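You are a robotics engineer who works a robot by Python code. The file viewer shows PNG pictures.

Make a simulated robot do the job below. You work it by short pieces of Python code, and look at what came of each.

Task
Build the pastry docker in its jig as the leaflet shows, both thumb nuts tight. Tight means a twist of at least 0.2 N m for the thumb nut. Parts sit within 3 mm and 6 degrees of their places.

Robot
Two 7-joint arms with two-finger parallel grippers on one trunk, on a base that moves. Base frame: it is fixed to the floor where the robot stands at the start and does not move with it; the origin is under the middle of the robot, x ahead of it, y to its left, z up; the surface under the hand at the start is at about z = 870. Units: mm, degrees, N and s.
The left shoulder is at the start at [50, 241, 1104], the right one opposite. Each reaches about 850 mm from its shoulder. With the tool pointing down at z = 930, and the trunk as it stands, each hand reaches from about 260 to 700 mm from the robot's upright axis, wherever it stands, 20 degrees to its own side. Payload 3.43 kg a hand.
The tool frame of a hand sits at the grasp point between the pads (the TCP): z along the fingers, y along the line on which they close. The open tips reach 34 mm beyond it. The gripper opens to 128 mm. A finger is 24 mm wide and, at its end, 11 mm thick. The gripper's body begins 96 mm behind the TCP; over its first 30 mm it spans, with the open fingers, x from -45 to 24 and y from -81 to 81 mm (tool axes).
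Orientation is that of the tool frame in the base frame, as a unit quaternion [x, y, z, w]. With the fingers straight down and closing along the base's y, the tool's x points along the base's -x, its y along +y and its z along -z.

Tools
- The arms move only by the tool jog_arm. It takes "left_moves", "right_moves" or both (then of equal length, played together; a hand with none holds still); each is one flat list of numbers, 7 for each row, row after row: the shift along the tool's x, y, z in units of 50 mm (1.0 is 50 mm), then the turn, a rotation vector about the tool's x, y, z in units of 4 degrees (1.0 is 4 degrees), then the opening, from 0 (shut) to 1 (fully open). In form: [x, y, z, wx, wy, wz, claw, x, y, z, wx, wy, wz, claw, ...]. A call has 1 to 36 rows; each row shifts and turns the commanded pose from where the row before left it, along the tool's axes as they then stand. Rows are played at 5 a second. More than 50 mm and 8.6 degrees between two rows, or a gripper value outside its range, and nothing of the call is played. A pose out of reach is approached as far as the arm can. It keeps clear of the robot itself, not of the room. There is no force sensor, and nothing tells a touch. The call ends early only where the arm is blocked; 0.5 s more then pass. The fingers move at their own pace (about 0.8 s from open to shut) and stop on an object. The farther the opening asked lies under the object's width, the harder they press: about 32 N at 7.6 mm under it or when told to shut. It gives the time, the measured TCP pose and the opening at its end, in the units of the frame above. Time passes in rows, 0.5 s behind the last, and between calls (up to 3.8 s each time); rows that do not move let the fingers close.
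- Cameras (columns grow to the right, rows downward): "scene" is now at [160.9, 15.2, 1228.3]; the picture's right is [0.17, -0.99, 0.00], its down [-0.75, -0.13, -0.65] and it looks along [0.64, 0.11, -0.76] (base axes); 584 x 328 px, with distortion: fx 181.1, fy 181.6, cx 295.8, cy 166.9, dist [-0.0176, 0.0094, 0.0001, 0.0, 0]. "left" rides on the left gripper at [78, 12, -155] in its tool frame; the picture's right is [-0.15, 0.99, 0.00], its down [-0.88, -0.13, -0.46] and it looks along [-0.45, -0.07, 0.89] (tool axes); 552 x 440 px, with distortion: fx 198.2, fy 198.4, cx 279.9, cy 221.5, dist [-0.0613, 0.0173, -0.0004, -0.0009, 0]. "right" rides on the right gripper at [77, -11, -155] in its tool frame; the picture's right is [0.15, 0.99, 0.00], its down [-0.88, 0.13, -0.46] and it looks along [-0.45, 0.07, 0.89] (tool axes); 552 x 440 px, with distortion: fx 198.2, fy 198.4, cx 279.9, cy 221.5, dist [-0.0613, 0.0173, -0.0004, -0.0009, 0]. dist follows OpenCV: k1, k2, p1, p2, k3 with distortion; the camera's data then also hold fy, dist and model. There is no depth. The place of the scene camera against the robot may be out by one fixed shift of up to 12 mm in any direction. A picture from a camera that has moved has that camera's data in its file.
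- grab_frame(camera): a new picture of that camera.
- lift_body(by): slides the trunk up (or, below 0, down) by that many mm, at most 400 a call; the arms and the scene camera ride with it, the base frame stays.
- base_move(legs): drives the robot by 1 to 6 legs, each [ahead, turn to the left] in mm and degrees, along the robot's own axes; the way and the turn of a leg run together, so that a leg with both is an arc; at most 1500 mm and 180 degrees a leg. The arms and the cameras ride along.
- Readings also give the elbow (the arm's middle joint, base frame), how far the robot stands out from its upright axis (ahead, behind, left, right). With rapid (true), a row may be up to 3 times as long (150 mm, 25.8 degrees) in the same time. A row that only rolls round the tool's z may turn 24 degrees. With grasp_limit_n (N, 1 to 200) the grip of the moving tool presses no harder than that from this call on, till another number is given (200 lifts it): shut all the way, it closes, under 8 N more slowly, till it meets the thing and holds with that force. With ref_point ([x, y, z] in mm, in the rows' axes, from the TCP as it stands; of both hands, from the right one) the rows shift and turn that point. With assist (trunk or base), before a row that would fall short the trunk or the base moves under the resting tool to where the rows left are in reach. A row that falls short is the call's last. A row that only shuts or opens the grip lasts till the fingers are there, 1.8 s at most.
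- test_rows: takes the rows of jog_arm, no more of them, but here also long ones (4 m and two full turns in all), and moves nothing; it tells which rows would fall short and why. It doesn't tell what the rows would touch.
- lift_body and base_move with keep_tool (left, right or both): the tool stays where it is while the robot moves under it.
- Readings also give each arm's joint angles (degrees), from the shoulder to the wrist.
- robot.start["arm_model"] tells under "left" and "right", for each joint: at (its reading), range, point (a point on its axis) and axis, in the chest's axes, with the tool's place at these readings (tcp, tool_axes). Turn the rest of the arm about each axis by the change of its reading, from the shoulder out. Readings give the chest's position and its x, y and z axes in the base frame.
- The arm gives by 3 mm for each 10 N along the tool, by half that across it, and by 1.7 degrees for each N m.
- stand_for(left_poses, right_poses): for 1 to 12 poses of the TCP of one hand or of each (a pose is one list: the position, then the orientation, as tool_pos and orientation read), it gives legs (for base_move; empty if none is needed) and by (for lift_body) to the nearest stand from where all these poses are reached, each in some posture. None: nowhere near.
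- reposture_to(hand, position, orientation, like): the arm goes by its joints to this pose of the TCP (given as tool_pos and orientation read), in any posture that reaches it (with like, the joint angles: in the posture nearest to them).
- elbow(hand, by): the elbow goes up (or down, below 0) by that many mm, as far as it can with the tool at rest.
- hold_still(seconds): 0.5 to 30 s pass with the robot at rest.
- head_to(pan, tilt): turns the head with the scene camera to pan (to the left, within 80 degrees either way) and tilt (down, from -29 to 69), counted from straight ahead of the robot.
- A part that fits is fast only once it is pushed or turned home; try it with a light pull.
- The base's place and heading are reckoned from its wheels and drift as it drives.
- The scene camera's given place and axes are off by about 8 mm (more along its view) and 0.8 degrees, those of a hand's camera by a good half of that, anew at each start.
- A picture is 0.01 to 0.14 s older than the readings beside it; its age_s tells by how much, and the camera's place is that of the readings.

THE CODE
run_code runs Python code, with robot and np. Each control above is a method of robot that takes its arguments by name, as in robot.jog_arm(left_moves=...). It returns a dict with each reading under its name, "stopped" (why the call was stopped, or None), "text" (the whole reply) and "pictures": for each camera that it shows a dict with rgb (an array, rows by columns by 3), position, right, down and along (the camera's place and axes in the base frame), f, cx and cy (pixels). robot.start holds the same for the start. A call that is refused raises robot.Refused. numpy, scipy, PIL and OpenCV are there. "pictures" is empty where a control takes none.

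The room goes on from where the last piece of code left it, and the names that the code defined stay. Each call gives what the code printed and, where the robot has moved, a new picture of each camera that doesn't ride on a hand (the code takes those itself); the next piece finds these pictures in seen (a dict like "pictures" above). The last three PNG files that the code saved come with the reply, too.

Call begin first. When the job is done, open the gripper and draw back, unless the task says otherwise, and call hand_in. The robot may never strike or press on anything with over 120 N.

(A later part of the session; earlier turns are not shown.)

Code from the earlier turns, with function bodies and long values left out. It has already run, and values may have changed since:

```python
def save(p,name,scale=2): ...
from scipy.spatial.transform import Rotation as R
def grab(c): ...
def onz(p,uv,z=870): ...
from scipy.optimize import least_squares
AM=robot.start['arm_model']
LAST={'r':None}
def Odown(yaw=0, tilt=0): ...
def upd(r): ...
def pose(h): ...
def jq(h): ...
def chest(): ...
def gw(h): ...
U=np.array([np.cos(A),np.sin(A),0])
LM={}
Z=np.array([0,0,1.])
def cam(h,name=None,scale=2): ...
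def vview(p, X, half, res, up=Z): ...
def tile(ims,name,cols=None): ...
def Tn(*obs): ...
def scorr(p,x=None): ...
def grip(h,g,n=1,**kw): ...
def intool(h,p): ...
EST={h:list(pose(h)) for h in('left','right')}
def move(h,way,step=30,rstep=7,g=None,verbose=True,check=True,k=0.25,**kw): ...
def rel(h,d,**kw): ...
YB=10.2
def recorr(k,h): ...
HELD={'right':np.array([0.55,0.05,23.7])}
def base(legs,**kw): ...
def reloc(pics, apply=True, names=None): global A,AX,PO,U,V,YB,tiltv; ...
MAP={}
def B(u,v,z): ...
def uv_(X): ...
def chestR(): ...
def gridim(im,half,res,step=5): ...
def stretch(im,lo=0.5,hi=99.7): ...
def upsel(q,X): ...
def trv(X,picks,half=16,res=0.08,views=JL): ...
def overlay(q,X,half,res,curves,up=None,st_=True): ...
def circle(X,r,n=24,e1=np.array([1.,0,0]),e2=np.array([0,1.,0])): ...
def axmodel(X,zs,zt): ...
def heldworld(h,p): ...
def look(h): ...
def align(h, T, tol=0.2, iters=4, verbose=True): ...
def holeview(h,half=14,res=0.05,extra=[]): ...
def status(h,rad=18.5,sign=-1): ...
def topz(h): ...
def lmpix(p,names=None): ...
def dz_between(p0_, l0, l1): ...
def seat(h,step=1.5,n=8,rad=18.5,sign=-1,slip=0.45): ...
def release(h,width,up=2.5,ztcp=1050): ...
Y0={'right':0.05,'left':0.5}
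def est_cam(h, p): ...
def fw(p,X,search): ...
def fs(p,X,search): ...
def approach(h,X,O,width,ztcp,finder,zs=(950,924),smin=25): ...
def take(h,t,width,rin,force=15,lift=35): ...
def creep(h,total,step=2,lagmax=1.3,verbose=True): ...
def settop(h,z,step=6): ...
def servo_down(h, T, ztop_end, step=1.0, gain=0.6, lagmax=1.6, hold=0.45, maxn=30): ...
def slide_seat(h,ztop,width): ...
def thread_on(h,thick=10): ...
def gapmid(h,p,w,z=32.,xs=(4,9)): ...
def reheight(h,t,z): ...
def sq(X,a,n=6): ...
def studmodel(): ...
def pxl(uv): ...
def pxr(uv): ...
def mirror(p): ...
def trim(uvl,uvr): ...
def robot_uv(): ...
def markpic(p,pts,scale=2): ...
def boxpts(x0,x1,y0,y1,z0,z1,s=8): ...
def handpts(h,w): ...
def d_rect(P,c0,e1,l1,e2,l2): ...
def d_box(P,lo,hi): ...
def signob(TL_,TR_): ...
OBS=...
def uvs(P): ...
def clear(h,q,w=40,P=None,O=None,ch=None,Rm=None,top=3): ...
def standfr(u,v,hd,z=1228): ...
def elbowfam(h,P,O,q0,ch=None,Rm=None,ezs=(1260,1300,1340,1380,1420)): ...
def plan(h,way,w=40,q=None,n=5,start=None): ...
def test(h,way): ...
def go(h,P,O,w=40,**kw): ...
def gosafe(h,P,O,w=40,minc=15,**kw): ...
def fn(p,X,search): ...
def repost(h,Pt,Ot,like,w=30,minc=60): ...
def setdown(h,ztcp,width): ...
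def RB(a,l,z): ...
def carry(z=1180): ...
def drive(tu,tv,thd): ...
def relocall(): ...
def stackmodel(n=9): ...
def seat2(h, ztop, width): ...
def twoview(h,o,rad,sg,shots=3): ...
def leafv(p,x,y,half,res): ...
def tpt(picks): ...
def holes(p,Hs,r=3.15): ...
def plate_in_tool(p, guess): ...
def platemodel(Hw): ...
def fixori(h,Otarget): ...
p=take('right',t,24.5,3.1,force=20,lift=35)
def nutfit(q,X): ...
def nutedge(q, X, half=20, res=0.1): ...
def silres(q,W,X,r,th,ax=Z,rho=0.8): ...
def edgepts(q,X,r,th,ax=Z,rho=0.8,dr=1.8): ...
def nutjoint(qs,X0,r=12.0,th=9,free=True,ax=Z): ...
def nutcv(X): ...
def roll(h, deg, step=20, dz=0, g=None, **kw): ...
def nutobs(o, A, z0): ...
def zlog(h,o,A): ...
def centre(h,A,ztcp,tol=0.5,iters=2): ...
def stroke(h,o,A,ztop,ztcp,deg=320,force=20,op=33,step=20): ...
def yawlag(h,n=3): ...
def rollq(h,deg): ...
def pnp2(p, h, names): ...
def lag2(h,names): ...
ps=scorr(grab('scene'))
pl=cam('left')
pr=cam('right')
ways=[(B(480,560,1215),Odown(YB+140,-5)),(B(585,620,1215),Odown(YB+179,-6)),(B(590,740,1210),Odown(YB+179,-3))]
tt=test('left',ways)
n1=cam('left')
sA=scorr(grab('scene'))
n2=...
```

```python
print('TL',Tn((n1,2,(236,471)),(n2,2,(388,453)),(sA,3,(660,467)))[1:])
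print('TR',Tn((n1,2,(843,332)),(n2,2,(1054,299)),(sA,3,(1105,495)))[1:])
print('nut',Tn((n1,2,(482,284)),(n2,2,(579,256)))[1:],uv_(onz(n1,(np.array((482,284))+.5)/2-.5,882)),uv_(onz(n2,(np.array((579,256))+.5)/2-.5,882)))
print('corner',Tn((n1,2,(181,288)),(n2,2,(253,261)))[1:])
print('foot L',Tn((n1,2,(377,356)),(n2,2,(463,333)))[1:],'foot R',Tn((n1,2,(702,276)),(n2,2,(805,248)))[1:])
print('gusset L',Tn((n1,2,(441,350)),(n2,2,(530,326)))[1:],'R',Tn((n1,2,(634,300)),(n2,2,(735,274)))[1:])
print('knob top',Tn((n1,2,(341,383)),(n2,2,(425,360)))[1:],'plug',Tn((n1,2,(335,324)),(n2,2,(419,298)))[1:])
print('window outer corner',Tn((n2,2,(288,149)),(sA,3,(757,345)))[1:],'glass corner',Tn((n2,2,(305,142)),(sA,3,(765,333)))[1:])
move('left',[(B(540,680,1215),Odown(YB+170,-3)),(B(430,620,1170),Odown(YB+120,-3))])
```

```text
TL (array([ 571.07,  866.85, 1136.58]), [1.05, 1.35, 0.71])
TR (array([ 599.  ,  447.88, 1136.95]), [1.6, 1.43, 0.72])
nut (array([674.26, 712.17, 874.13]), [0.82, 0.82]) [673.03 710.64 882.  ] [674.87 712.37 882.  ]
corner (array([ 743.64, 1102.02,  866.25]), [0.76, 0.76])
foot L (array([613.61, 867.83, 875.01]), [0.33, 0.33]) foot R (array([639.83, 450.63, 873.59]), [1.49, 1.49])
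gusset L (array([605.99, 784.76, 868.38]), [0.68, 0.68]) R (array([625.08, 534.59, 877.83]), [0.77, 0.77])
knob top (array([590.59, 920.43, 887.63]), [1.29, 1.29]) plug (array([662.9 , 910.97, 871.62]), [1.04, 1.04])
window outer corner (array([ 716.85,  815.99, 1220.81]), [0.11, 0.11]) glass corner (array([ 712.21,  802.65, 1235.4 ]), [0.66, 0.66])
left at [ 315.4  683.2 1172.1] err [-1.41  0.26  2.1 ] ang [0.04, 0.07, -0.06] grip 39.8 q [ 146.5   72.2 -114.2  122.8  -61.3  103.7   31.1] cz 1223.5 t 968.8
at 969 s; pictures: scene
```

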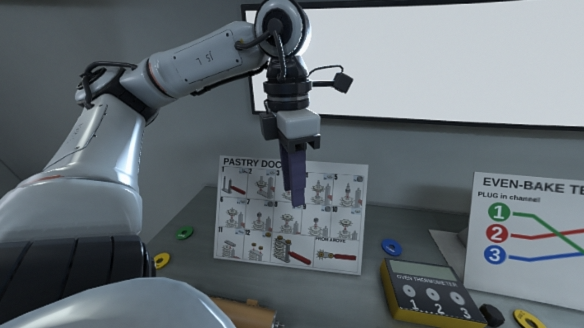

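```python
OBS['leaf']=signob((571.5,867,1136.5),(599,447.5,1137))
OBS['knob']=lambda P:d_box(P,(570,900,870),(612,942,895)); OBS['plug']=lambda P:d_box(P,(650,885,870),(675,935,885))
MAP['nutB']=B(674,711.5,883)
ONL=Odown(YB+90)
for (su,sv,hd) in [(-20,584,-66),(-10,584,-66),(-10,640,-66),(-10,584,-78)]:
  ch,Rm=standfr(su,sv,hd,1226); print('stand',su,sv,hd)
  for P in [B(674,711.5,906),B(665,790,925),B(655,860,935),B(635,1000,945)]:
    print(uv_(P).round(),[(round(e),int(el[2]),clear('left',q,40,P,ONL,ch,Rm,2)) for q,e,el in elbowfam('left',P,ONL,np.array([0,115,-20,80,-30,50,-60.]),ch,Rm,(1400,1340))])
```

```text
stand -20 584 -66
[674. 712. 906.] [(0, 1376, [(25, 'body', 'wall'), (33, 'forearm', 'frame')]), (0, 1340, [(25, 'body', 'wall'), (26, 'forearm', 'leaf')])]
[665. 790. 925.] [(0, 1383, [(20, 'fingers', 'leaf'), (26, 'body', 'leaf')]), (0, 1340, [(20, 'fingers', 'leaf'), (26, 'body', 'leaf')])]
[655. 860. 935.] [(0, 1378, [(21, 'fingers', 'plug'), (29, 'fingers', 'knob')]), (0, 1340, [(21, 'fingers', 'plug'), (29, 'fingers', 'knob')])]
[ 635. 1000.  945.] [(0, 1332, [(37, 'cam', 'leaf'), (49, 'fingers', 'knob')]), (0, 1332, [(37, 'cam', 'leaf'), (49, 'fingers', 'knob')])]
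stand -10 584 -66
[674. 712. 906.] [(0, 1382, [(25, 'body', 'wall'), (33, 'forearm', 'frame')]), (0, 1340, [(25, 'body', 'wall'), (27, 'forearm', 'leaf')])]
[665. 790. 925.] [(0, 1388, [(20, 'fingers', 'leaf'), (26, 'body', 'leaf')]), (0, 1340, [(20, 'fingers', 'leaf'), (26, 'body', 'leaf')])]
[655. 860. 935.] [(0, 1384, [(21, 'fingers', 'plug'), (29, 'fingers', 'knob')]), (0, 1340, [(21, 'fingers', 'plug'), (29, 'fingers', 'knob')])]
[ 635. 1000.  945.] [(0, 1340, [(37, 'cam', 'leaf'), (49, 'fingers', 'knob')]), (0, 1339, [(37, 'cam', 'leaf'), (49, 'fingers', 'knob')])]
stand -10 640 -66
[674. 712. 906.] [(0, 1385, [(25, 'body', 'wall'), (32, 'forearm', 'frame')]), (0, 1340, [(25, 'body', 'wall'), (30, 'forearm', 'leaf')])]
[665. 790. 925.] [(0, 1397, [(20, 'fingers', 'leaf'), (26, 'body', 'leaf')]), (0, 1340, [(20, 'fingers', 'leaf'), (26, 'body', 'leaf')])]
[655. 860. 935.] [(0, 1397, [(21, 'fingers', 'plug'), (29, 'fingers', 'knob')]), (0, 1340, [(21, 'fingers', 'plug'), (29, 'fingers', 'knob')])]
[ 635. 1000.  945.] [(0, 1370, [(37, 'cam', 'leaf'), (49, 'fingers', 'knob')]), (0, 1340, [(37, 'cam', 'leaf'), (49, 'fingers', 'knob')])]
stand -10 584 -78
[674. 712. 906.] [(0, 1378, [(25, 'body', 'wall'), (33, 'forearm', 'frame')]), (0, 1340, [(25, 'forearm', 'leaf'), (25, 'body', 'wall')])]
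[665. 790. 925.] [(0, 1380, [(20, 'fingers', 'leaf'), (26, 'body', 'leaf')]), (0, 1340, [(20, 'fingers', 'leaf'), (26, 'body', 'leaf')])]
[655. 860. 935.] [(0, 1369, [(21, 'fingers', 'plug'), (29, 'wrist', 'frame')]), (0, 1340, [(21, 'fingers', 'plug'), (29, 'fingers', 'knob')])]
[ 635. 1000.  945.] [(0, 1299, [(37, 'cam', 'leaf'), (49, 'fingers', 'knob')]), (0, 1299, [(37, 'cam', 'leaf'), (49, 'fingers', 'knob')])]
at 969 s; pictures: none, as the robot has not moved
```

```python
u,v,hd=robot_uv(); base([[0,float(-100-hd)]]); u,v,hd=robot_uv(); print(u,v,hd)
base([[-float((640-v)/np.sin(np.radians(-hd))),0]]); u,v,hd=robot_uv(); base([[0,float(-66-hd)]]); print(robot_uv(),uv_(EST['left'][0]),uv_(EST['right'][0]))
robot.head_to(pan=15,tilt=38); ps=scorr(grab('scene')); pl=cam('left'); pr=cam('right')
for q in (ps,pr,pl):
    try: reloc([q],False)
    except Exception as e: print(e)
tile([markpic(ps,LM.values()),markpic(pl,list(LM.values())+[B(571.5,867,1136.5),B(599,447.5,1137)])],'w',1)
```

```text
base [-119.6, 569.1, -89.5] [446.0, 280.0, 598.0, 524.0] t 971.8
-19.616321348240565 584.5381762005896 -99.61083030667746
base [-119.8, 626.9, -89.5] [445.0, 280.0, 598.0, 524.0] t 973.1
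base [-117.5, 627.4, -56.0] [446.0, 280.0, 598.0, 524.0] t 975.4
(np.float64(-7.314205018853796), np.float64(641.5641170855783), np.float64(-66.11083030667746)) [ 408.17  475.05 1170.23] [ -46.89  212.64 1181.58]
reloc 5 [ 0.14 -0.85  0.38] rms px 0.03
numpy/_core/fromnumeric.py:3860: RuntimeWarning: Mean of empty slice.
  return _methods._mean(a, axis=axis, dtype=dtype,
numpy/_core/_methods.py:144: RuntimeWarning: invalid value encountered in scalar divide
  ret = ret.dtype.type(ret / rcount)
need at least one array to concatenate
reloc 4 [-1.41 -1.31  0.18] rms px 0.08
at 977 s; pictures: scene, w.png
```

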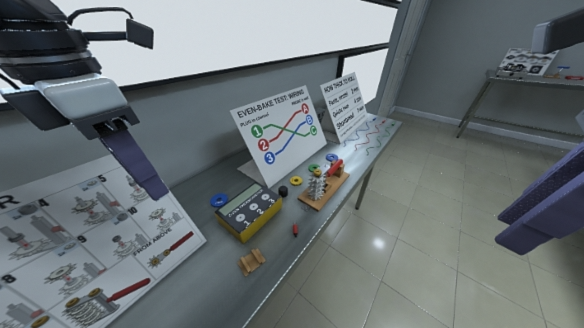

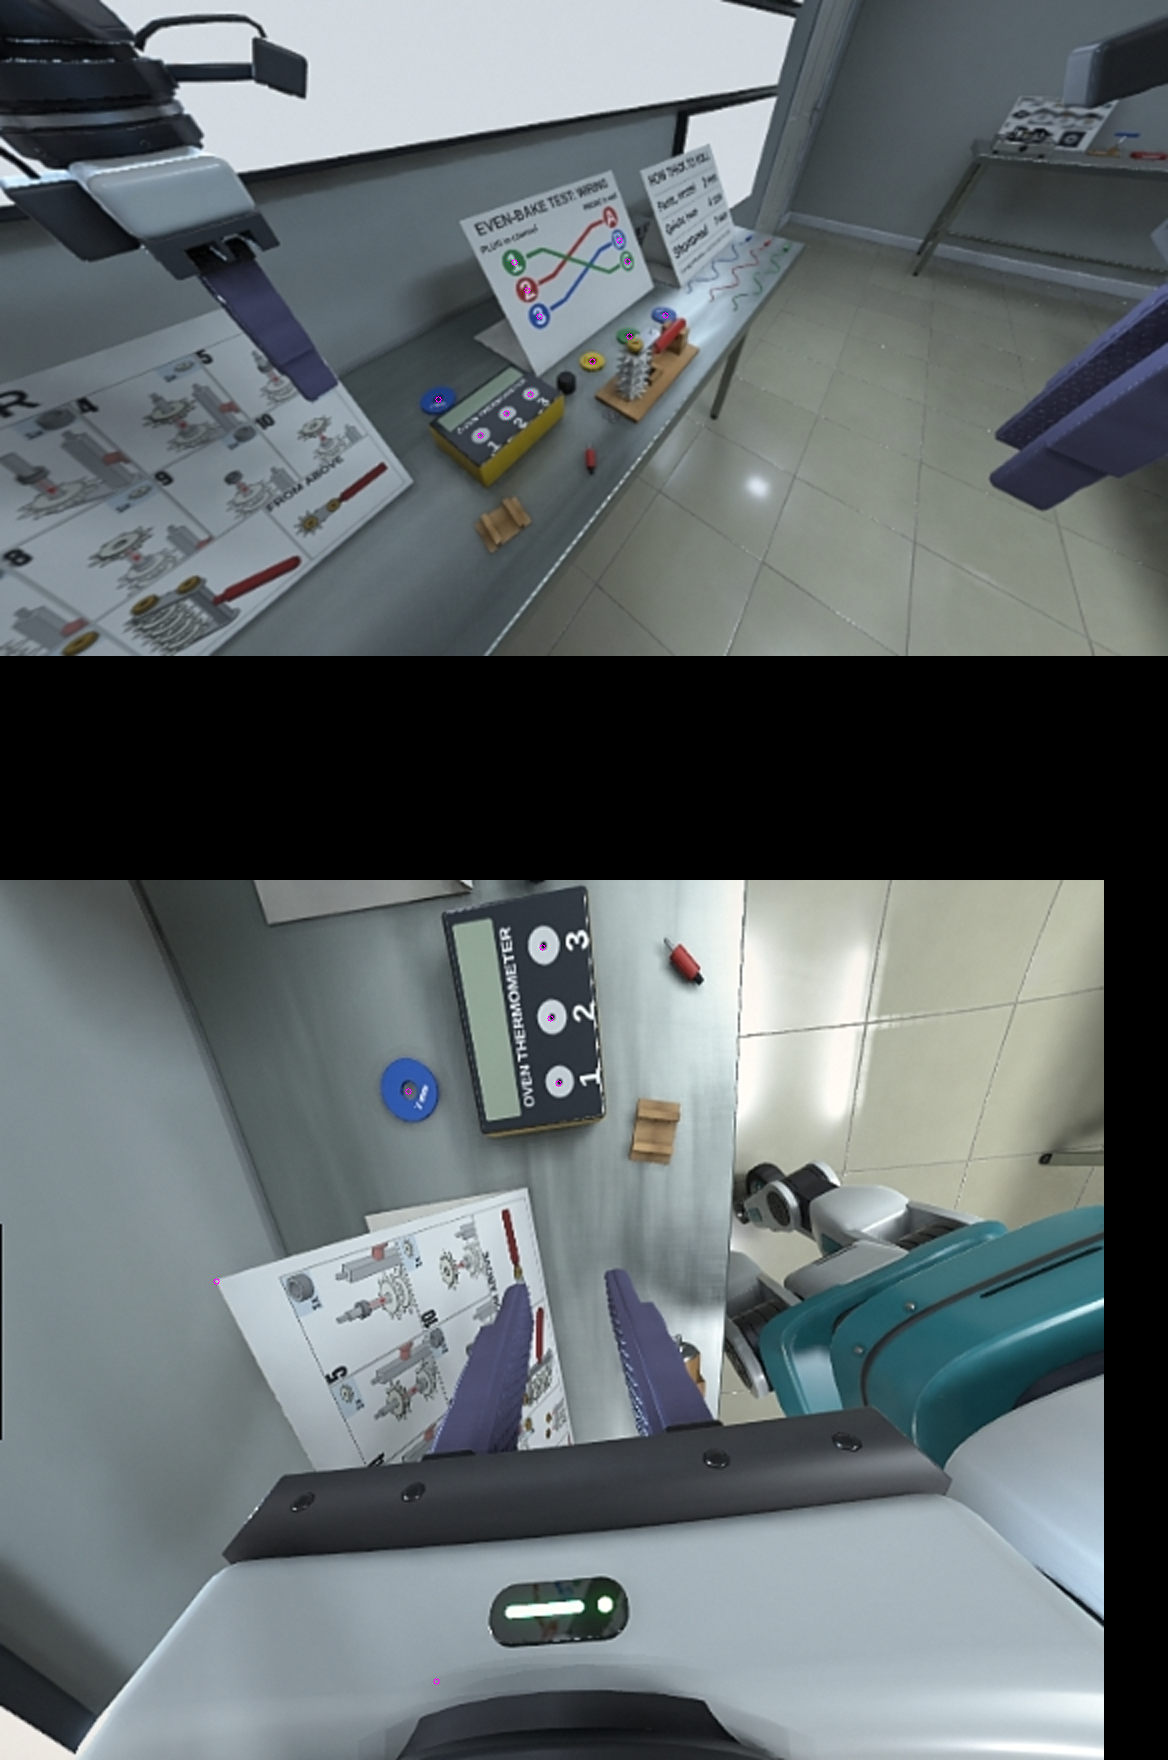

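```python
reloc([ps,pl]); ONL=Odown(YB+90); print(robot_uv())
high=[(B(520,720,1215),ONL),(B(615,880,1215),ONL),(B(635,1005,1170),ONL),(B(635,1005,1050),ONL),(B(635,1005,950),ONL)]
plan('left',high); print(test('left',high))
```

```text
reloc 9 [-1.02 -1.16  0.31] rms px 0.19
(np.float64(-4.149982103398523), np.float64(644.9258385581211), np.float64(-66.4185784283606))
[ 520.  720. 1215.] q [ 168.   77. -143.  114.  -66.  113.   10.] err 201.5 elbow [ 520.  786. 1301.] (47, 'fingers', 'leaf')
[ 615.  880. 1215.] q [ 168.   70. -145.    4. -117.  113. -108.] err 234.5 elbow [ 512.  774. 1335.] (41, 'fingers', 'leaf')
[ 635. 1005. 1170.] q [ 168.   76. -110.    4. -162.  113. -114.] err 143.7 elbow [ 516.  792. 1311.] (38, 'wrist', 'frame')
[ 635. 1005. 1050.] q [ 168.   88. -108.    4. -162.  107. -114.] err 125.0 elbow [ 521.  809. 1252.] (24, 'wrist', 'wall')
[ 635. 1005.  950.] q [ 110.  106.  -67.    4. -132.   97. -126.] err 113.5 elbow [ 483.  880. 1207.] (24, 'wrist', 'wall')
left hand would fall short: row 1, 2, 3, 4, 5 (row 1: joint 1, 6 at its end (1 is at the shoulder); short by 200.0 mm and 3.0 degrees; another posture of the arm reaches the last pose; with assist the robot looks for a place from which the rows are in reach)
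at 977 s; pictures: scene
```

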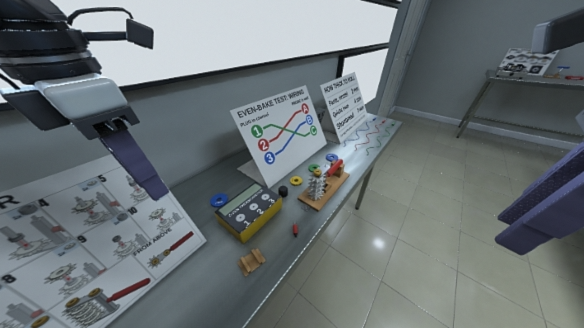

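```python
low=[(B(340,560,1080),ONL),(B(340,780,1070),ONL),(B(380,1000,1070),ONL),(B(480,1030,1070),ONL),(B(635,1010,1050),ONL),(B(635,1005,950),ONL)]
plan('left',low); print(test('left',low)); print(jq('left'))
```

```text
[ 340.  560. 1080.] q [121.  82. -94. 142. -62. 103.  40.] err 27.5 elbow [ 534.  766. 1255.] (57, 'elbow', 'leaf')
[ 340.  780. 1070.] q [ 91. 145. -61. 142. -59. 113. -20.] err 76.5 elbow [ 311.  997. 1227.] (39, 'elbow', 'leaf')
[ 380. 1000. 1070.] q [ 81. 145. -82.  76. -82. 113. -92.] err 159.5 elbow [ 315.  993. 1263.] (102, 'fingers', 'leaf')
[ 480. 1030. 1070.] q [ 89. 145. -75.  71. -93. 113. -97.] err 144.1 elbow [ 313.  996. 1232.] (122, 'cam', 'leaf')
[ 635. 1010. 1050.] q [ 100.  138.  -74.   73. -104.  109.  -92.] err 63.0 elbow [ 351.  982. 1192.] (61, 'body', 'wall')
[ 635. 1005.  950.] q [ 109.  141.  -89.   75. -108.   99.  -91.] err 0.0 elbow [ 338.  978. 1147.] (41, 'cam', 'leaf')
left hand would fall short: row 1, 2, 3, 4, 5 (row 1: joint 4 at its end (1 is at the shoulder); short by 36.0 mm and 1.0 degrees; another posture of the arm reaches the last pose; with assist the robot looks for a place from which the rows are in reach)
[ 146.3   72.2 -114.1  122.9  -61.4  103.7   31.1]
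at 977 s; pictures: scene
```

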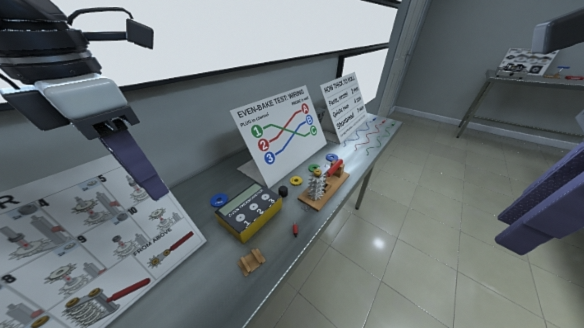

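```python
u,v,hd=robot_uv(); base([[0,float(-15-hd)]]); print(robot_uv(),uv_(EST['left'][0]),uv_(LAST['r']['left_elbow']))
HD=LAST['r']['robot x, y, heading'][2]; OR=Odown(HD+156)
way=[(RB(330,420,1080),Odown(HD+150)),(RB(180,620,1060),OR),(RB(0,680,1060),OR),(RB(-110,660,1060),OR)]
plan('left',way); print(test('left',way))
```

```text
base [-120.2, 628.6, -4.2] [446.0, 280.0, 597.0, 524.0] t 979.6
(np.float64(-6.588461216512075), np.float64(646.594316791395), np.float64(-14.618578428360603)) [ 383.83  868.86 1170.32] [ 241.35 1129.62 1311.6 ]
[ 419.  970. 1080.] q [ 139.   89. -121.  118.  -81.  105.    0.] err 0.0 elbow [ 201. 1160. 1233.] (115, 'cam', 'leaf')
[ 324. 1201. 1060.] q [109. 119. -85. 104. -95. 113. -41.] err 0.0 elbow [  48. 1169. 1180.] (146, 'cam', 'leaf')
[ 165. 1305. 1060.] q [102. 139. -75.  93. -98. 113. -73.] err 0.0 elbow [ -54. 1132. 1183.] (343, 'cam', 'leaf')
[  54. 1313. 1060.] q [ 98. 145. -73.  82. -99. 113. -90.] err 29.7 elbow [ -84. 1114. 1197.] (495, 'cam', 'leaf')
left hand would fall short: row 4 (row 4: joint 2, 6 at its end (1 is at the shoulder); short by 40.0 mm and 0.0 degrees; another posture of the arm reaches the last pose; with assist the robot looks for a place from which the rows are in reach)
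at 980 s; pictures: scene
```

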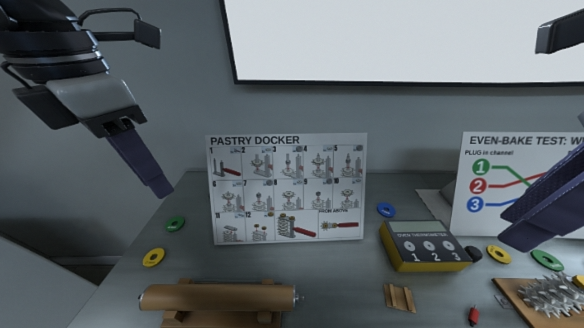

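```python
go('left',*way[0]); go('left',*way[1]); go('left',RB(30,680,1070),OR)
for i in range(3):
    r=upd(robot.elbow(hand='left',by=110)); print(jq('left'),uv_(r['left_elbow']),pose('left')[0]-EST['left'][0],chest()[2])
    if r['left_elbow'][2]>1400: break
```

```text
left at [ 239.2 1024.6 1079.2] err [-0.47  1.3  -0.8 ] ang [0.07, 0.22, 0.01] grip 39.8 q [ 136.1   89.2 -118.2  118.4  -80.7  105.6    0.3] cz 1223.1 t 981.1
   uv [ 418.7  970.1 1079.8] elbow [ 203. 1159. 1232.] [(115, 'cam', 'leaf'), (123, 'fingers', 'leaf'), (155, 'body', 'leaf')]
left at [ 105.4 1232.7 1058.9] err [ 0.68 -1.05 -1.1 ] ang [-0.11, 0.03, 0.18] grip 39.8 q [ 92.6 120.8 -78.9 103.8 -88.  103.4 -40.8] cz 1227.7 t 983.3
   uv [ 324.2 1200.8 1059.7] elbow [  32. 1168. 1226.] [(309, 'cam', 'leaf'), (346, 'fingers', 'leaf'), (347, 'cam', 'wall')]
left at [ -40.4 1305.2 1070.2] err [0.08 0.62 0.2 ] ang [0.0, 0.0, 0.07] grip 39.8 q [ 84.9 138.2 -76.5  93.3 -85.5 100.  -68. ] cz 1228.4 t 984.9
   uv [ 194.1 1297.2 1070. ] elbow [ -54. 1138. 1252.] [(460, 'cam', 'leaf'), (476, 'cam', 'wall'), (493, 'fingers', 'leaf')]
[ 58.1 142.5 -79.7  93.2 -65.4  79.3 -73.3] [ -36.62 1113.12 1353.3 ] [-0.14  0.67  0.55] 1227.4
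[ 19.7 145.9 -88.3  93.3 -25.4  55.8 -97.6] [  70.23 1073.24 1460.7 ] [0.06 0.77 0.65] 1229.0
at 988 s; pictures: scene
```

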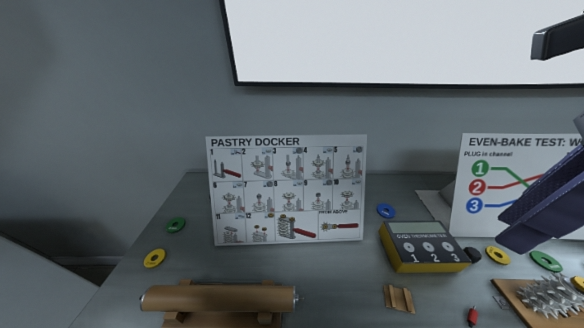

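```python
print(AM['left']['range'])
way=[(RB(-110,670,1060),OR)]
plan('left',way); print(test('left',way))
```

```text
[[-66.0, 170.0], [-23.0, 147.0], [-147.0, 147.0], [2.0, 144.0], [-164.0, 164.0], [-115.0, 115.0], [-172.0, 172.0]]
[  56. 1323. 1060.] q [  11.  143. -117.   89.    6.   53. -139.] err 0.1 elbow [  99. 1074. 1460.] (480, 'cam', 'leaf')
every row is in reach
at 988 s; pictures: scene
```

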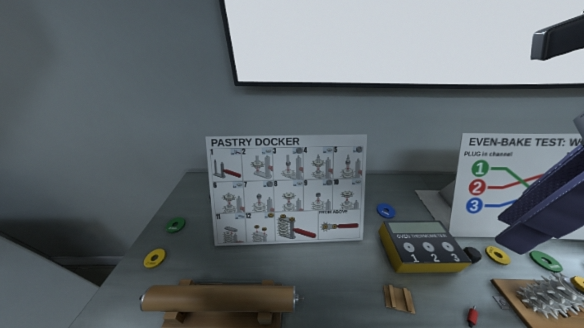

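```python
go('left',*way[0])
u,v,hd=robot_uv(); c0_=chest(); R0_=chestR(); x0,y0,_=LAST['r']['robot x, y, heading']; cc=np.array([x0,y0,0])
for hn in (-30,-45,-55,-60,-66):
    Rz=R.from_euler('z',hn-hd,degrees=True).as_matrix(); P=cc+Rz@(EST['left'][0]-cc); O=Rz@EST['left'][1]
    print(hn,uv_(P).round(),clear('left',jq('left'),40,P,O,cc+Rz@(c0_-cc),Rz@R0_,2),clear('right',jq('right'),40,None,None,cc+Rz@(c0_-cc),Rz@R0_,1))
```

```text
left at [-180.4 1305.6 1058.8] err [ 0.44  0.74 -1.2 ] ang [-0.03, -0.11, 0.18] grip 39.8 q [  22.2  147.  -112.4   88.6  -11.2   53.8 -126.2] cz 1228.5 t 989.2
   uv [  56.2 1322.8 1059.7] elbow [  50. 1070. 1458.] [(562, 'cam', 'leaf'), (589, 'fingers', 'leaf'), (593, 'elbow', 'leaf')]
-30 [ 233. 1282. 1060.] [(428, 'cam', 'leaf'), (455, 'cam', 'wall')] [(336, 'fingers', 'wiring')]
-45 [ 390. 1198. 1060.] [(278, 'cam', 'leaf'), (300, 'body', 'wall')] [(425, 'fingers', 'wiring')]
-55 [ 479. 1121. 1060.] [(175, 'cam', 'leaf'), (212, 'body', 'wall')] [(493, 'fingers', 'wiring')]
-60 [ 519. 1077. 1060.] [(127, 'cam', 'leaf'), (174, 'body', 'wall')] [(529, 'fingers', 'wiring')]
-66 [ 561. 1020. 1060.] [(80, 'cam', 'leaf'), (125, 'body', 'leaf')] [(569, 'fingers', 'wiring')]
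at 989 s; pictures: scene
```

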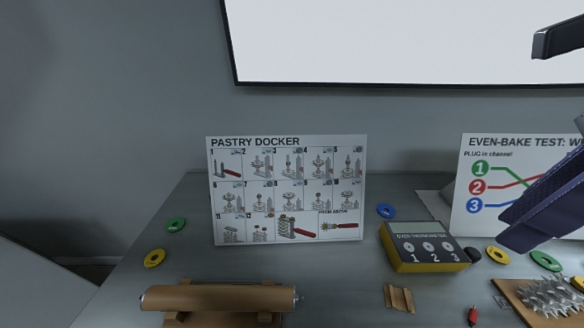

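```python
u,v,hd=robot_uv(); base([[0,float(-50-hd)]]); u,v,hd=robot_uv(); base([[0,float(-66-hd)]]); print(robot_uv(),uv_(EST['left'][0]))
robot.head_to(pan=15,tilt=38); ps=scorr(grab('scene')); reloc([ps]); ONL=Odown(YB+90); print(robot_uv(),uv_(EST['left'][0]))
robot.head_to(pan=78,tilt=25)
pl=cam('left')
KP=[B(571.5,867,1136.5),B(599,447.5,1137),B(613.6,867.8,875),B(743.6,1102,868),MAP['nutB'],B(590.6,920.4,888),B(663,911,874),B(606,784.8,874)]
tile([markpic(pl,KP)],'w',1)
tail=[(B(635,1005,1040),ONL),(B(635,1005,950),ONL),(B(652,900,940),ONL),(B(660,850,932),ONL),(B(668,790,926),ONL),(B(674,711.5,924),ONL),(B(674,711.5,906.5),ONL)]
plan('left',tail); print(test('left',tail))
```

```text
base [-120.2, 623.3, -39.9] [446.0, 280.0, 741.0, 524.0] t 991.5
base [-116.2, 628.3, -54.9] [446.0, 280.0, 741.0, 524.0] t 993.1
(np.float64(-2.708661095880902), np.float64(645.5759106720349), np.float64(-65.3185784283606)) [ 559.96 1022.1  1058.87]
reloc 5 [1.5  0.88 0.12] rms px 0.04
(np.float64(-3.5557938689995674), np.float64(645.8903440744139), np.float64(-65.4356425374286)) [ 559.88 1021.27 1058.87]
[ 635. 1005. 1040.] q [  20.  135. -107.   75.   -9.   58. -121.] err 0.0 elbow [ 411.  865. 1420.] (61, 'body', 'wall')
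[ 635. 1005.  950.] q [  25.  126. -113.   75.   -9.   47. -122.] err 0.0 elbow [ 438.  880. 1375.] (41, 'cam', 'leaf')
[652. 900. 940.] q [  10.  127.  -93.   88.  -12.   40. -107.] err 0.0 elbow [ 456.  835. 1395.] (11, 'fingers', 'knob')
[660. 850. 932.] q [   3.  127.  -83.   91.  -13.   37. -100.] err 0.0 elbow [ 467.  813. 1396.] (10, 'fingers', 'knob')
[668. 790. 926.] q [ -7. 127. -71.  93. -15.  35. -91.] err 0.0 elbow [ 479.  783. 1396.] (22, 'fingers', 'leaf')
[674. 712. 924.] q [-19. 129. -55.  93. -16.  35. -80.] err 0.0 elbow [ 490.  739. 1396.] (23, 'forearm', 'frame')
[674. 712. 906.] q [-21. 127. -53.  93. -16.  33. -79.] err 0.0 elbow [ 497.  739. 1384.] (25, 'body', 'wall')
every row is in reach
at 996 s; pictures: scene, w.png
```

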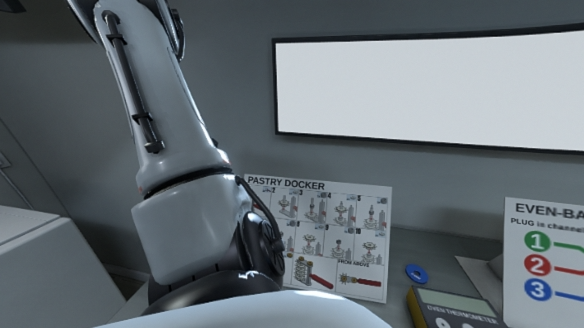

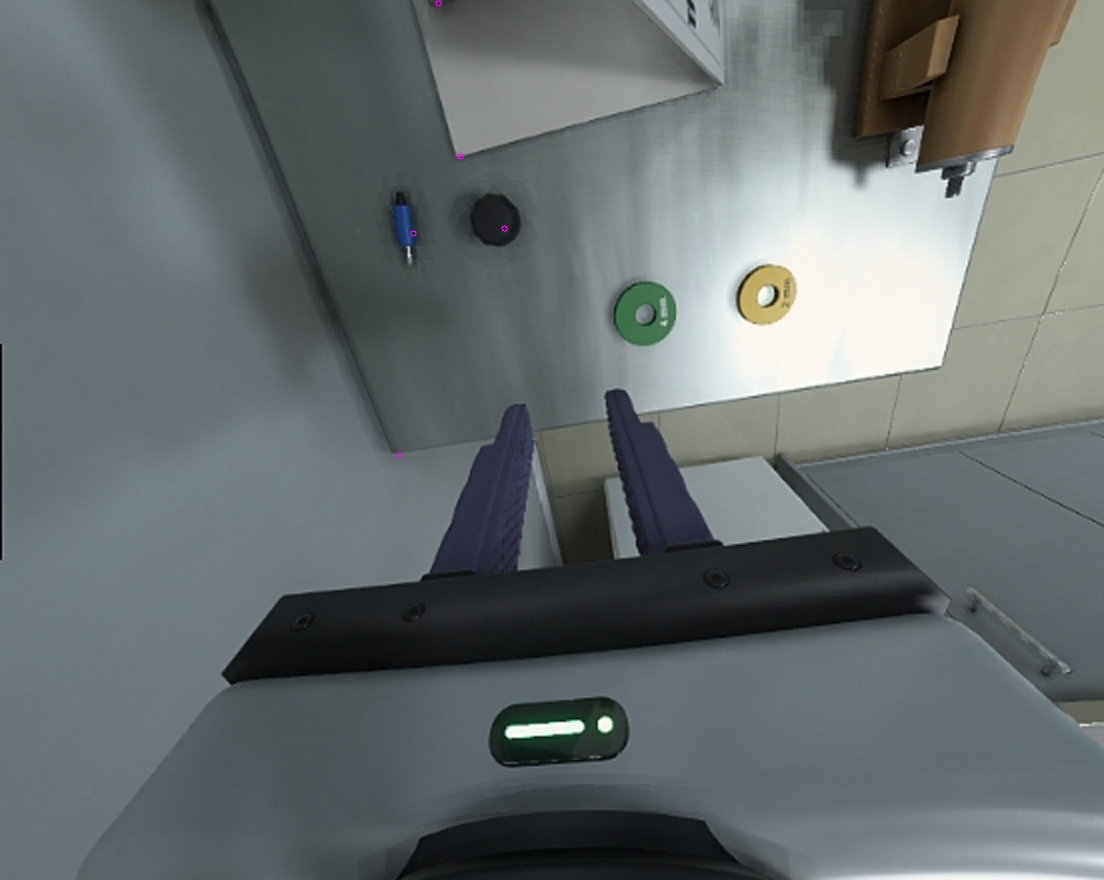

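```python
pl0=pl
gosafe('left',B(635,1005,1040),ONL,14,step=18,g=14/128); gosafe('left',B(638,1005,955),ONL,14,step=15)
pl1=cam('left'); tile([markpic(pl1,KP)],'w',1)
```

```text
left at [ 444.1 1098.8 1040.6] err [-1.83  0.69  0.6 ] ang [-0.01, 0.16, -0.07] grip 16.7 q [  20.6  135.6 -106.8   75.3  -10.3   57.9 -120.9] cz 1227.1 t 997.5
   uv [ 634.6 1005.3 1040.2] elbow [ 412.  868. 1422.] [(61, 'body', 'wall'), (62, 'cam', 'leaf'), (80, 'wrist', 'wall')]
left at [ 447.2 1097.7  956. ] err [-1.68 -0.96  1.  ] ang [0.26, -0.22, 0.18] grip 14.4 q [  25.   126.6 -112.3   75.2   -8.8   47.9 -121.7] cz 1227.1 t 999.7
   uv [ 637.5 1004.8  955.2] elbow [ 436.  879. 1378.] [(42, 'cam', 'leaf'), (57, 'fingers', 'knob'), (58, 'body', 'wall')]
at 1000 s; pictures: scene, w.png
```

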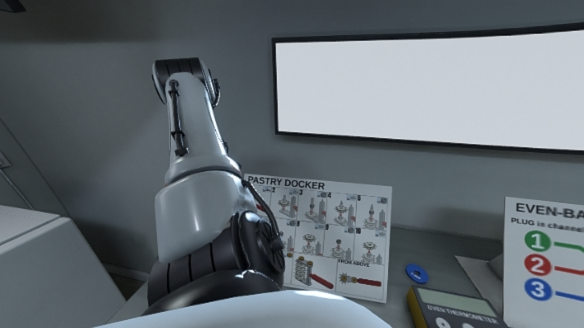

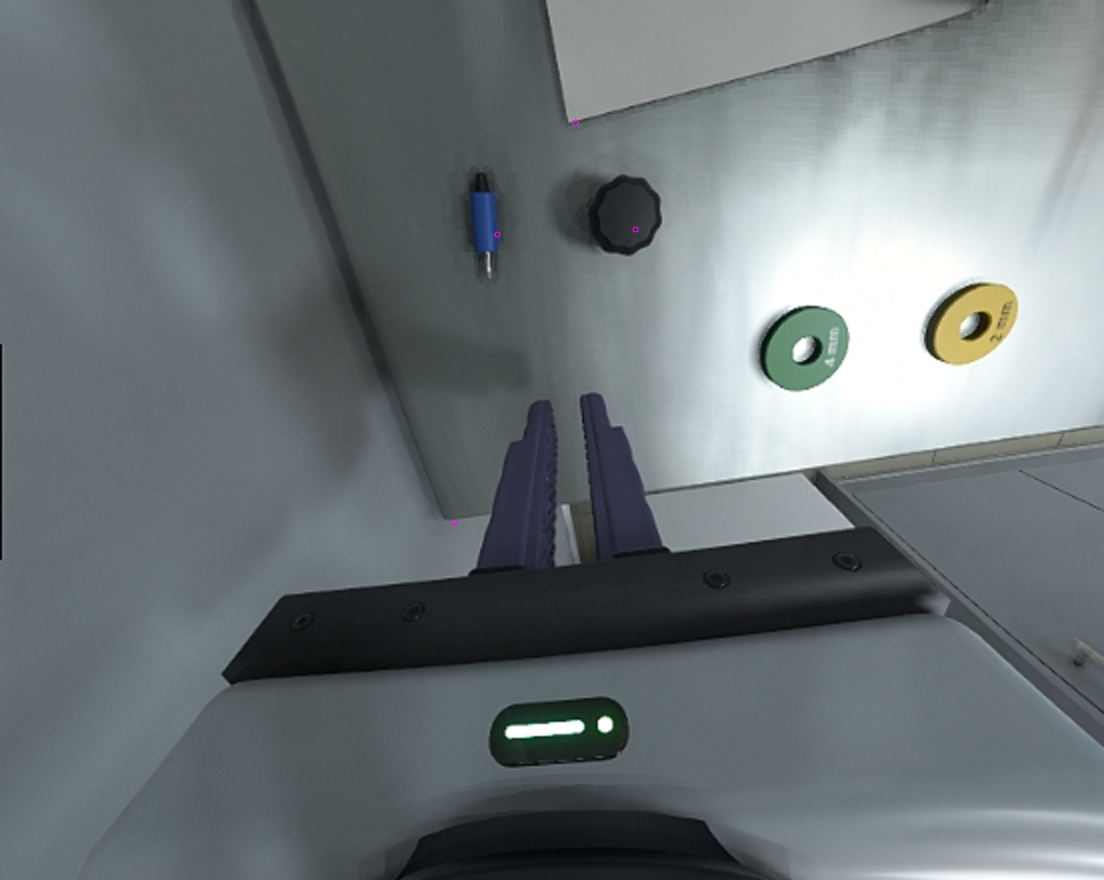

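```python
print('knob top',Tn((pl0,2,(494,221)),(pl1,2,(627,215)))[1:],'plug',Tn((pl0,2,(404,225)),(pl1,2,(484,222)))[1:],'foot',Tn((pl0,2,(457,157)),(pl1,2,(569,124)))[1:],'corner',Tn((pl0,2,(393,452)),(pl1,2,(443,519)))[1:])
for P in [B(660,950,950),B(664,900,945),B(666,850,935)]: gosafe('left',P,ONL,14,step=12)
pl2=cam('left'); tile([markpic(pl2,KP)],'w',1)
```

```text
knob top (array([595.32, 914.43, 896.75]), [0.87, 0.87]) plug (array([669.21, 903.91, 872.05]), [0.23, 0.23]) foot (array([616.51, 867.33, 871.35]), [0.18, 0.18]) corner (array([ 751.65, 1099.46,  864.93]), [1.26, 1.26])
left at [ 480.9 1050.6  948.7] err [ 0.34  1.99 -1.3 ] ang [0.26, -0.22, 0.01] grip 14.4 q [  17.2  125.1 -101.5   78.5  -10.9   45.5 -113.5] cz 1227.1 t 1001.2
   uv [660.2 950.5 949.7] elbow [ 452.  856. 1382.] [(31, 'fingers', 'plug'), (32, 'fingers', 'knob'), (36, 'body', 'wall')]
left at [ 495.  1001.1  946.4] err [1.36 0.91 1.4 ] ang [0.26, -0.22, 0.18] grip 14.4 q [  10.4  126.3  -92.1   84.6  -13.1   42.  -105.9] cz 1227.1 t 1002.6
   uv [664.4 900.2 945.4] elbow [ 458.  838. 1392.] [(26, 'fingers', 'plug'), (33, 'body', 'wall'), (33, 'fingers', 'knob')]
left at [507.1 952.1 934.3] err [ 2.35  0.7  -0.7 ] ang [0.26, -0.22, 0.01] grip 14.4 q [  3.7 126.1 -82.9  89.  -15.3  38.4 -98.2] cz 1227.1 t 1004.1
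   uv [666.6 850.1 934.8] elbow [ 470.  817. 1393.] [(25, 'forearm', 'frame'), (26, 'wrist', 'frame'), (28, 'fingers', 'plug')]
at 1004 s; pictures: scene, w.png
```

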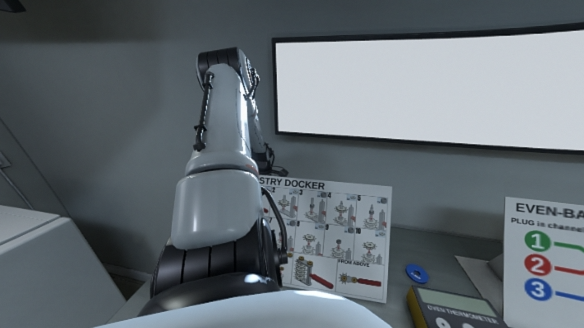

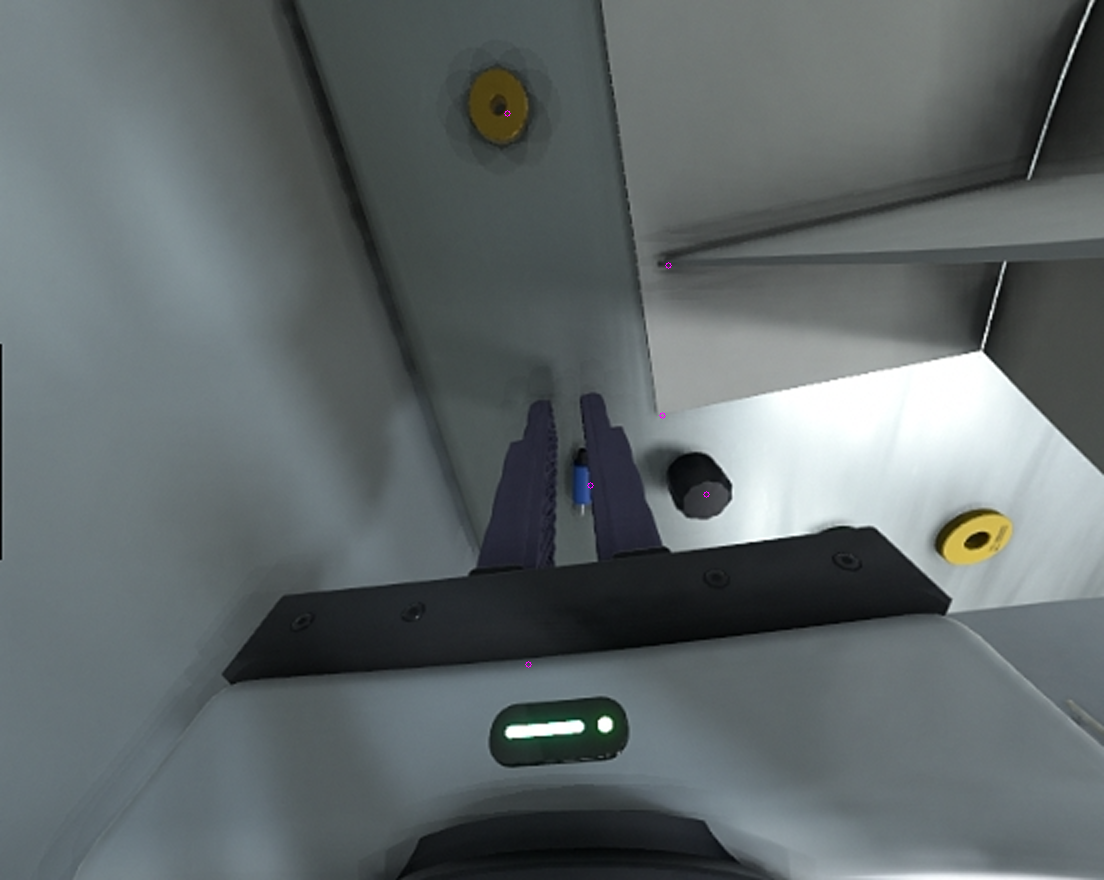

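```python
ZN=882.0
f0=fn(pl2,MAP['nutB'],15); print(uv_(f0[0]),f0[1:])
for P in [B(670,800,925),B(673,750,923)]: gosafe('left',P,ONL,14,step=12)
grip('left',40/128,2)
pa=est_cam('left',cam('left')); Xa=fn(pa,f0[0],15); print(uv_(Xa[0]),Xa[1:])
tile([markpic(pa,KP+[Xa[0]])],'w',1); tile([stretch(vview(q_,Xa[0],20,0.06,U)[0]) for q_ in (pl2,pa)],'wz')
```

```text
[677.11 707.65 882.  ] (36.997215270996094, np.float64(3.7270379904298303), 0.10952521772740141)
left at [516.6 903.4 925.8] err [-1.22  0.43  0.8 ] ang [-0.1, 0.23, -0.07] grip 14.4 q [ -4.4 126.  -73.   91.6 -16.2  36.3 -91.1] cz 1227.0 t 1005.5
   uv [669.7 800.2 925.2] elbow [ 477.  792. 1397.] [(24, 'forearm', 'frame'), (28, 'body', 'wall'), (31, 'body', 'leaf')]
left at [530.6 854.6 923.1] err [0.69 0.24 0.1 ] ang [0.06, 0.25, -0.07] grip 14.4 q [-11.8 126.7 -62.6  92.6 -18.1  35.6 -83.3] cz 1227.0 t 1006.8
   uv [673.2 750.  923. ] elbow [ 487.  765. 1391.] [(23, 'forearm', 'frame'), (25, 'body', 'wall'), (30, 'wrist', 'frame')]
[675.98 707.32 882.  ] (28.279375076293945, np.float64(2.359093202359971), 0.10169658609318263)
at 1008 s; pictures: scene, w.png, wz.png
```

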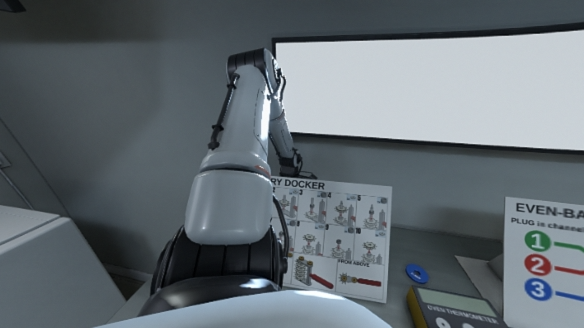

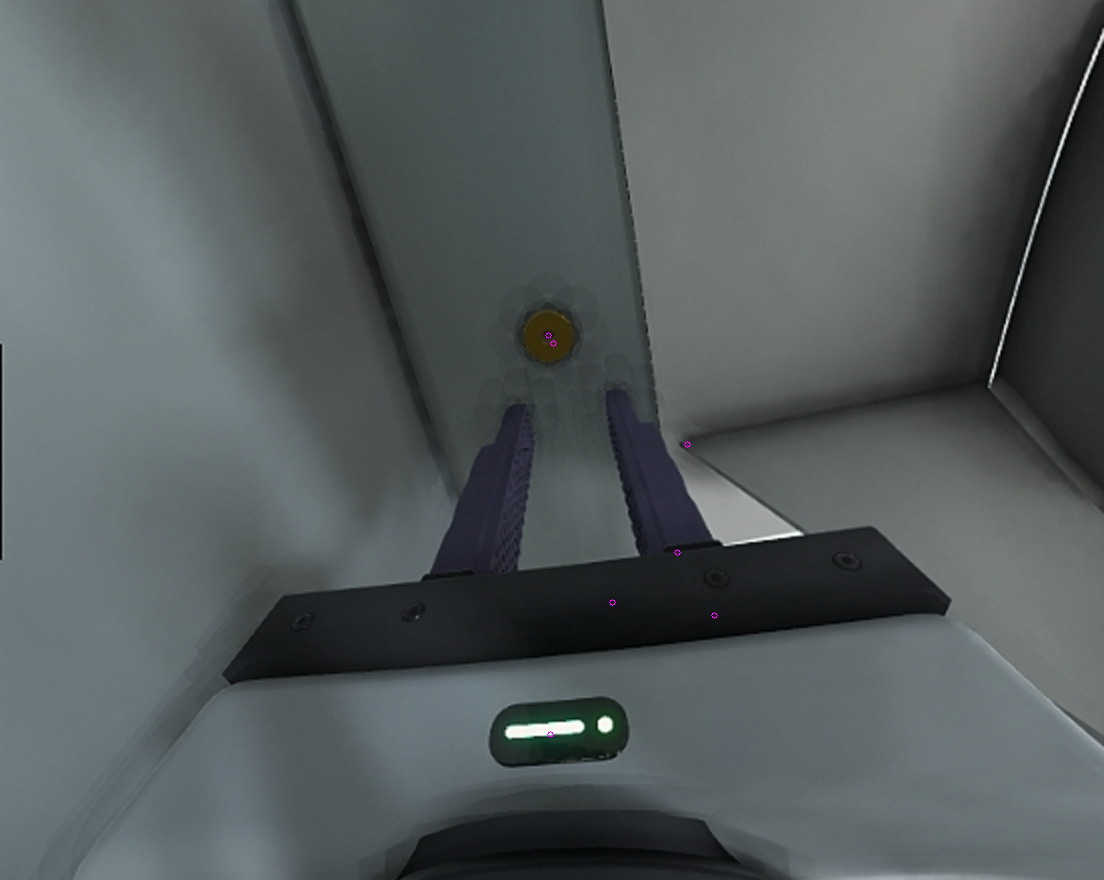

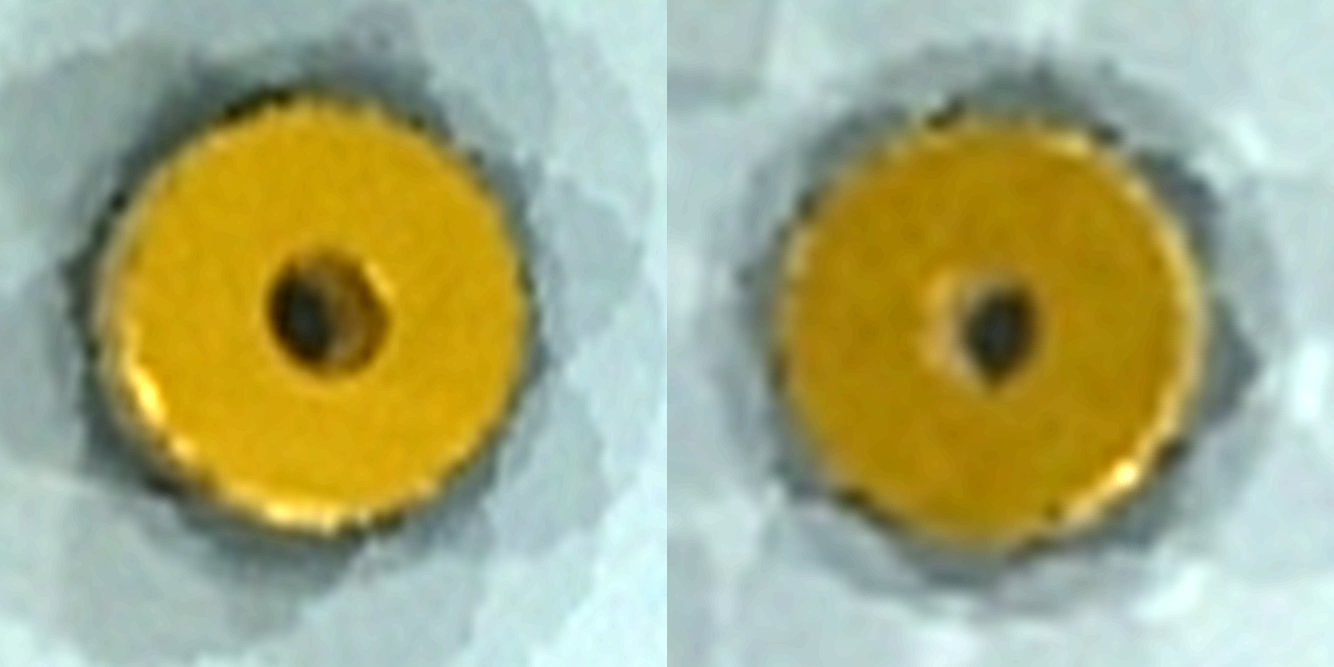

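```python
def fn2(p,X,search):
    X0,s,r,e=fn(p,X,search); W,im,c_=nutedge(p,X0-Z*4)
    sol=least_squares(lambda x:silres(p,W,np.array([x[0],x[1],ZN]),x[2],9.0),[X0[0],X0[1],12.2],loss='cauchy',f_scale=0.3)
    return np.array([sol.x[0],sol.x[1],ZN]),s,sol.x[2],float(np.median(np.abs(sol.fun)))
f=fn2(pa,Xa[0],8); print(uv_(f[0]),f[1:]); f_=fn2(pl2,Xa[0],8); print(uv_(f_[0]),f_[1:])
h='left'; gosafe(h,np.array([f[0][0],f[0][1],922])-ONL@np.array([0,Y0[h],0]),ONL,40,step=12)
t,p=approach(h,f[0],ONL,40,907,fn2,zs=(921,),smin=15)
print(uv_(LAST['r']['left_elbow']),clear(h,jq(h),40,*EST[h])); save(p,'w.png',2)
```

```text
[676.35 708.85 882.  ] (28.303482055664062, np.float64(12.397348954428562), 0.15395422833751304)
[677.46 707.19 882.  ] (36.96812057495117, np.float64(12.381467850008102), 0.1970511399946897)
left at [541.2 814.4 923.4] err [-0.37 -0.28  1.4 ] ang [-0.43, 0.2, -0.07] grip 39.5 q [-18.9 128.1 -54.3  92.4 -16.7  35.3 -79.3] cz 1229.2 t 1009.0
   uv [677.1 708.8 922.4] elbow [ 493.  742. 1395.] [(21, 'forearm', 'frame'), (22, 'body', 'wall'), (28, 'wrist', 'frame')]
 z 921 part [676.78 708.46 882.  ] moved [ 0.49 -0.31] score 15 r 12.25 e 0.14 cam z 920.6 read z 920.1
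 z 907 part [676.75 708.65 882.  ] moved [-0.06  0.18] score 10 r 12.27 e 0.17 cam z 907.7 read z 906.7
Traceback (most recent call last):
  File "code168", line 7, in <module>
    t,p=approach(h,f[0],ONL,40,907,fn2,zs=(921,),smin=15)
        ~~~~~~~~^^^^^^^^^^^^^^^^^^^^^^^^^^^^^^^^^^^^^^^^^
  File "code51", line 22, in approach
    if s<smin or e>0.3: save(p,'w.png',2); raise Halt('part not seen well')
                                           ^^^^^^^^^^^^^^^^^^^^^^^^^^^^^^^^
Halt: part not seen well
at 1010 s; pictures: scene, w.png
```

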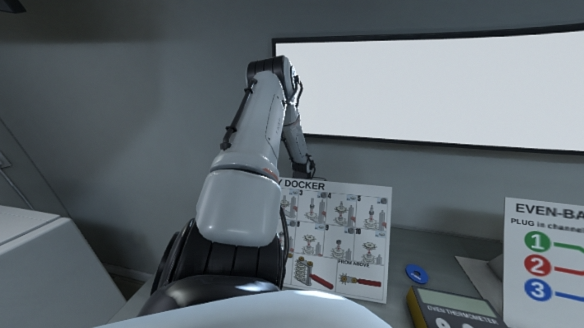

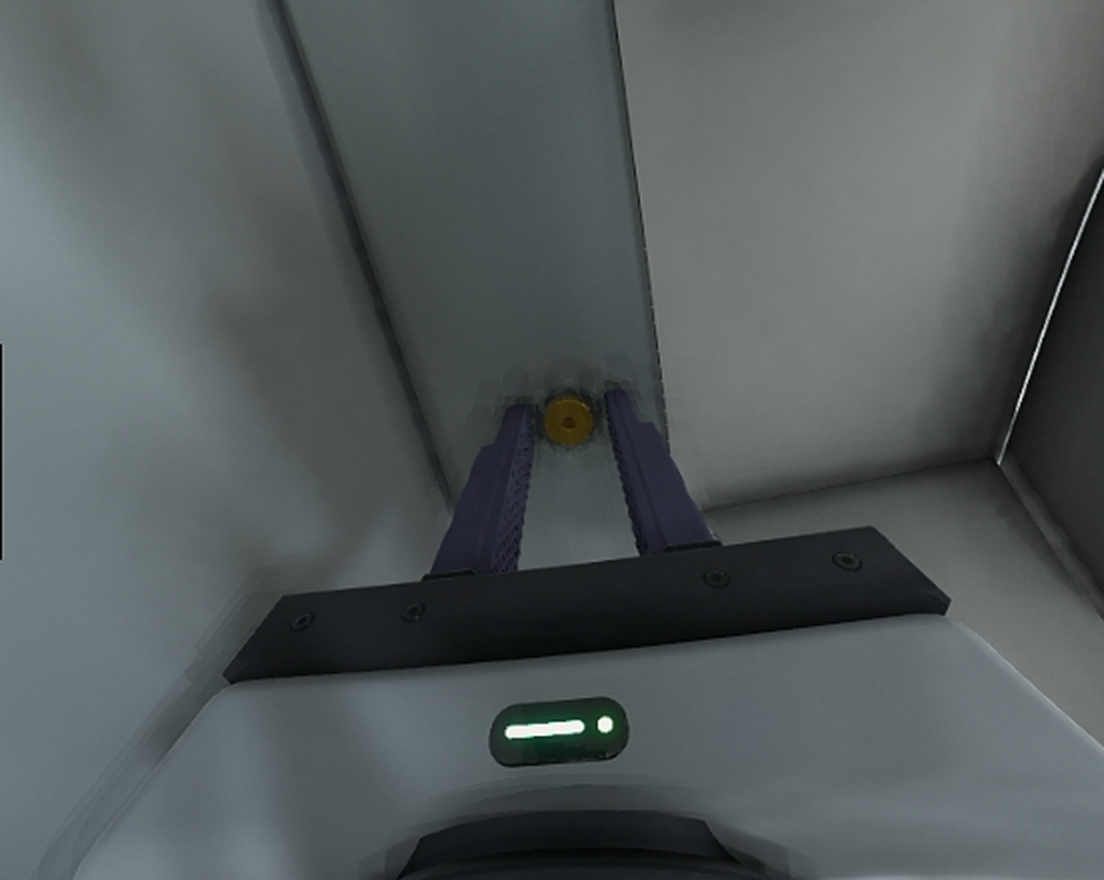

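```python
t=EST[h][1].T@(B(676.75,708.65,ZN)-EST[h][0]); print(t)
print(grip(h,0,2,grasp_limit_n=20)); rel(h,(0,0,16),step=6,verbose=False); print(gw(h),uv_(LAST['r']['left_elbow']),clear(h,jq(h),25,*EST[h]))
pB=intool(h,cam(h)); HELD[h]=t.copy(); save(pB,'w.png',2)
```

```text
[-0.19  0.88 25.  ]
22.9
22.9 [ 493.44  740.61 1397.4 ] [(21, 'forearm', 'frame'), (22, 'body', 'wall'), (28, 'wrist', 'frame')]
at 1013 s; pictures: scene, w.png
```

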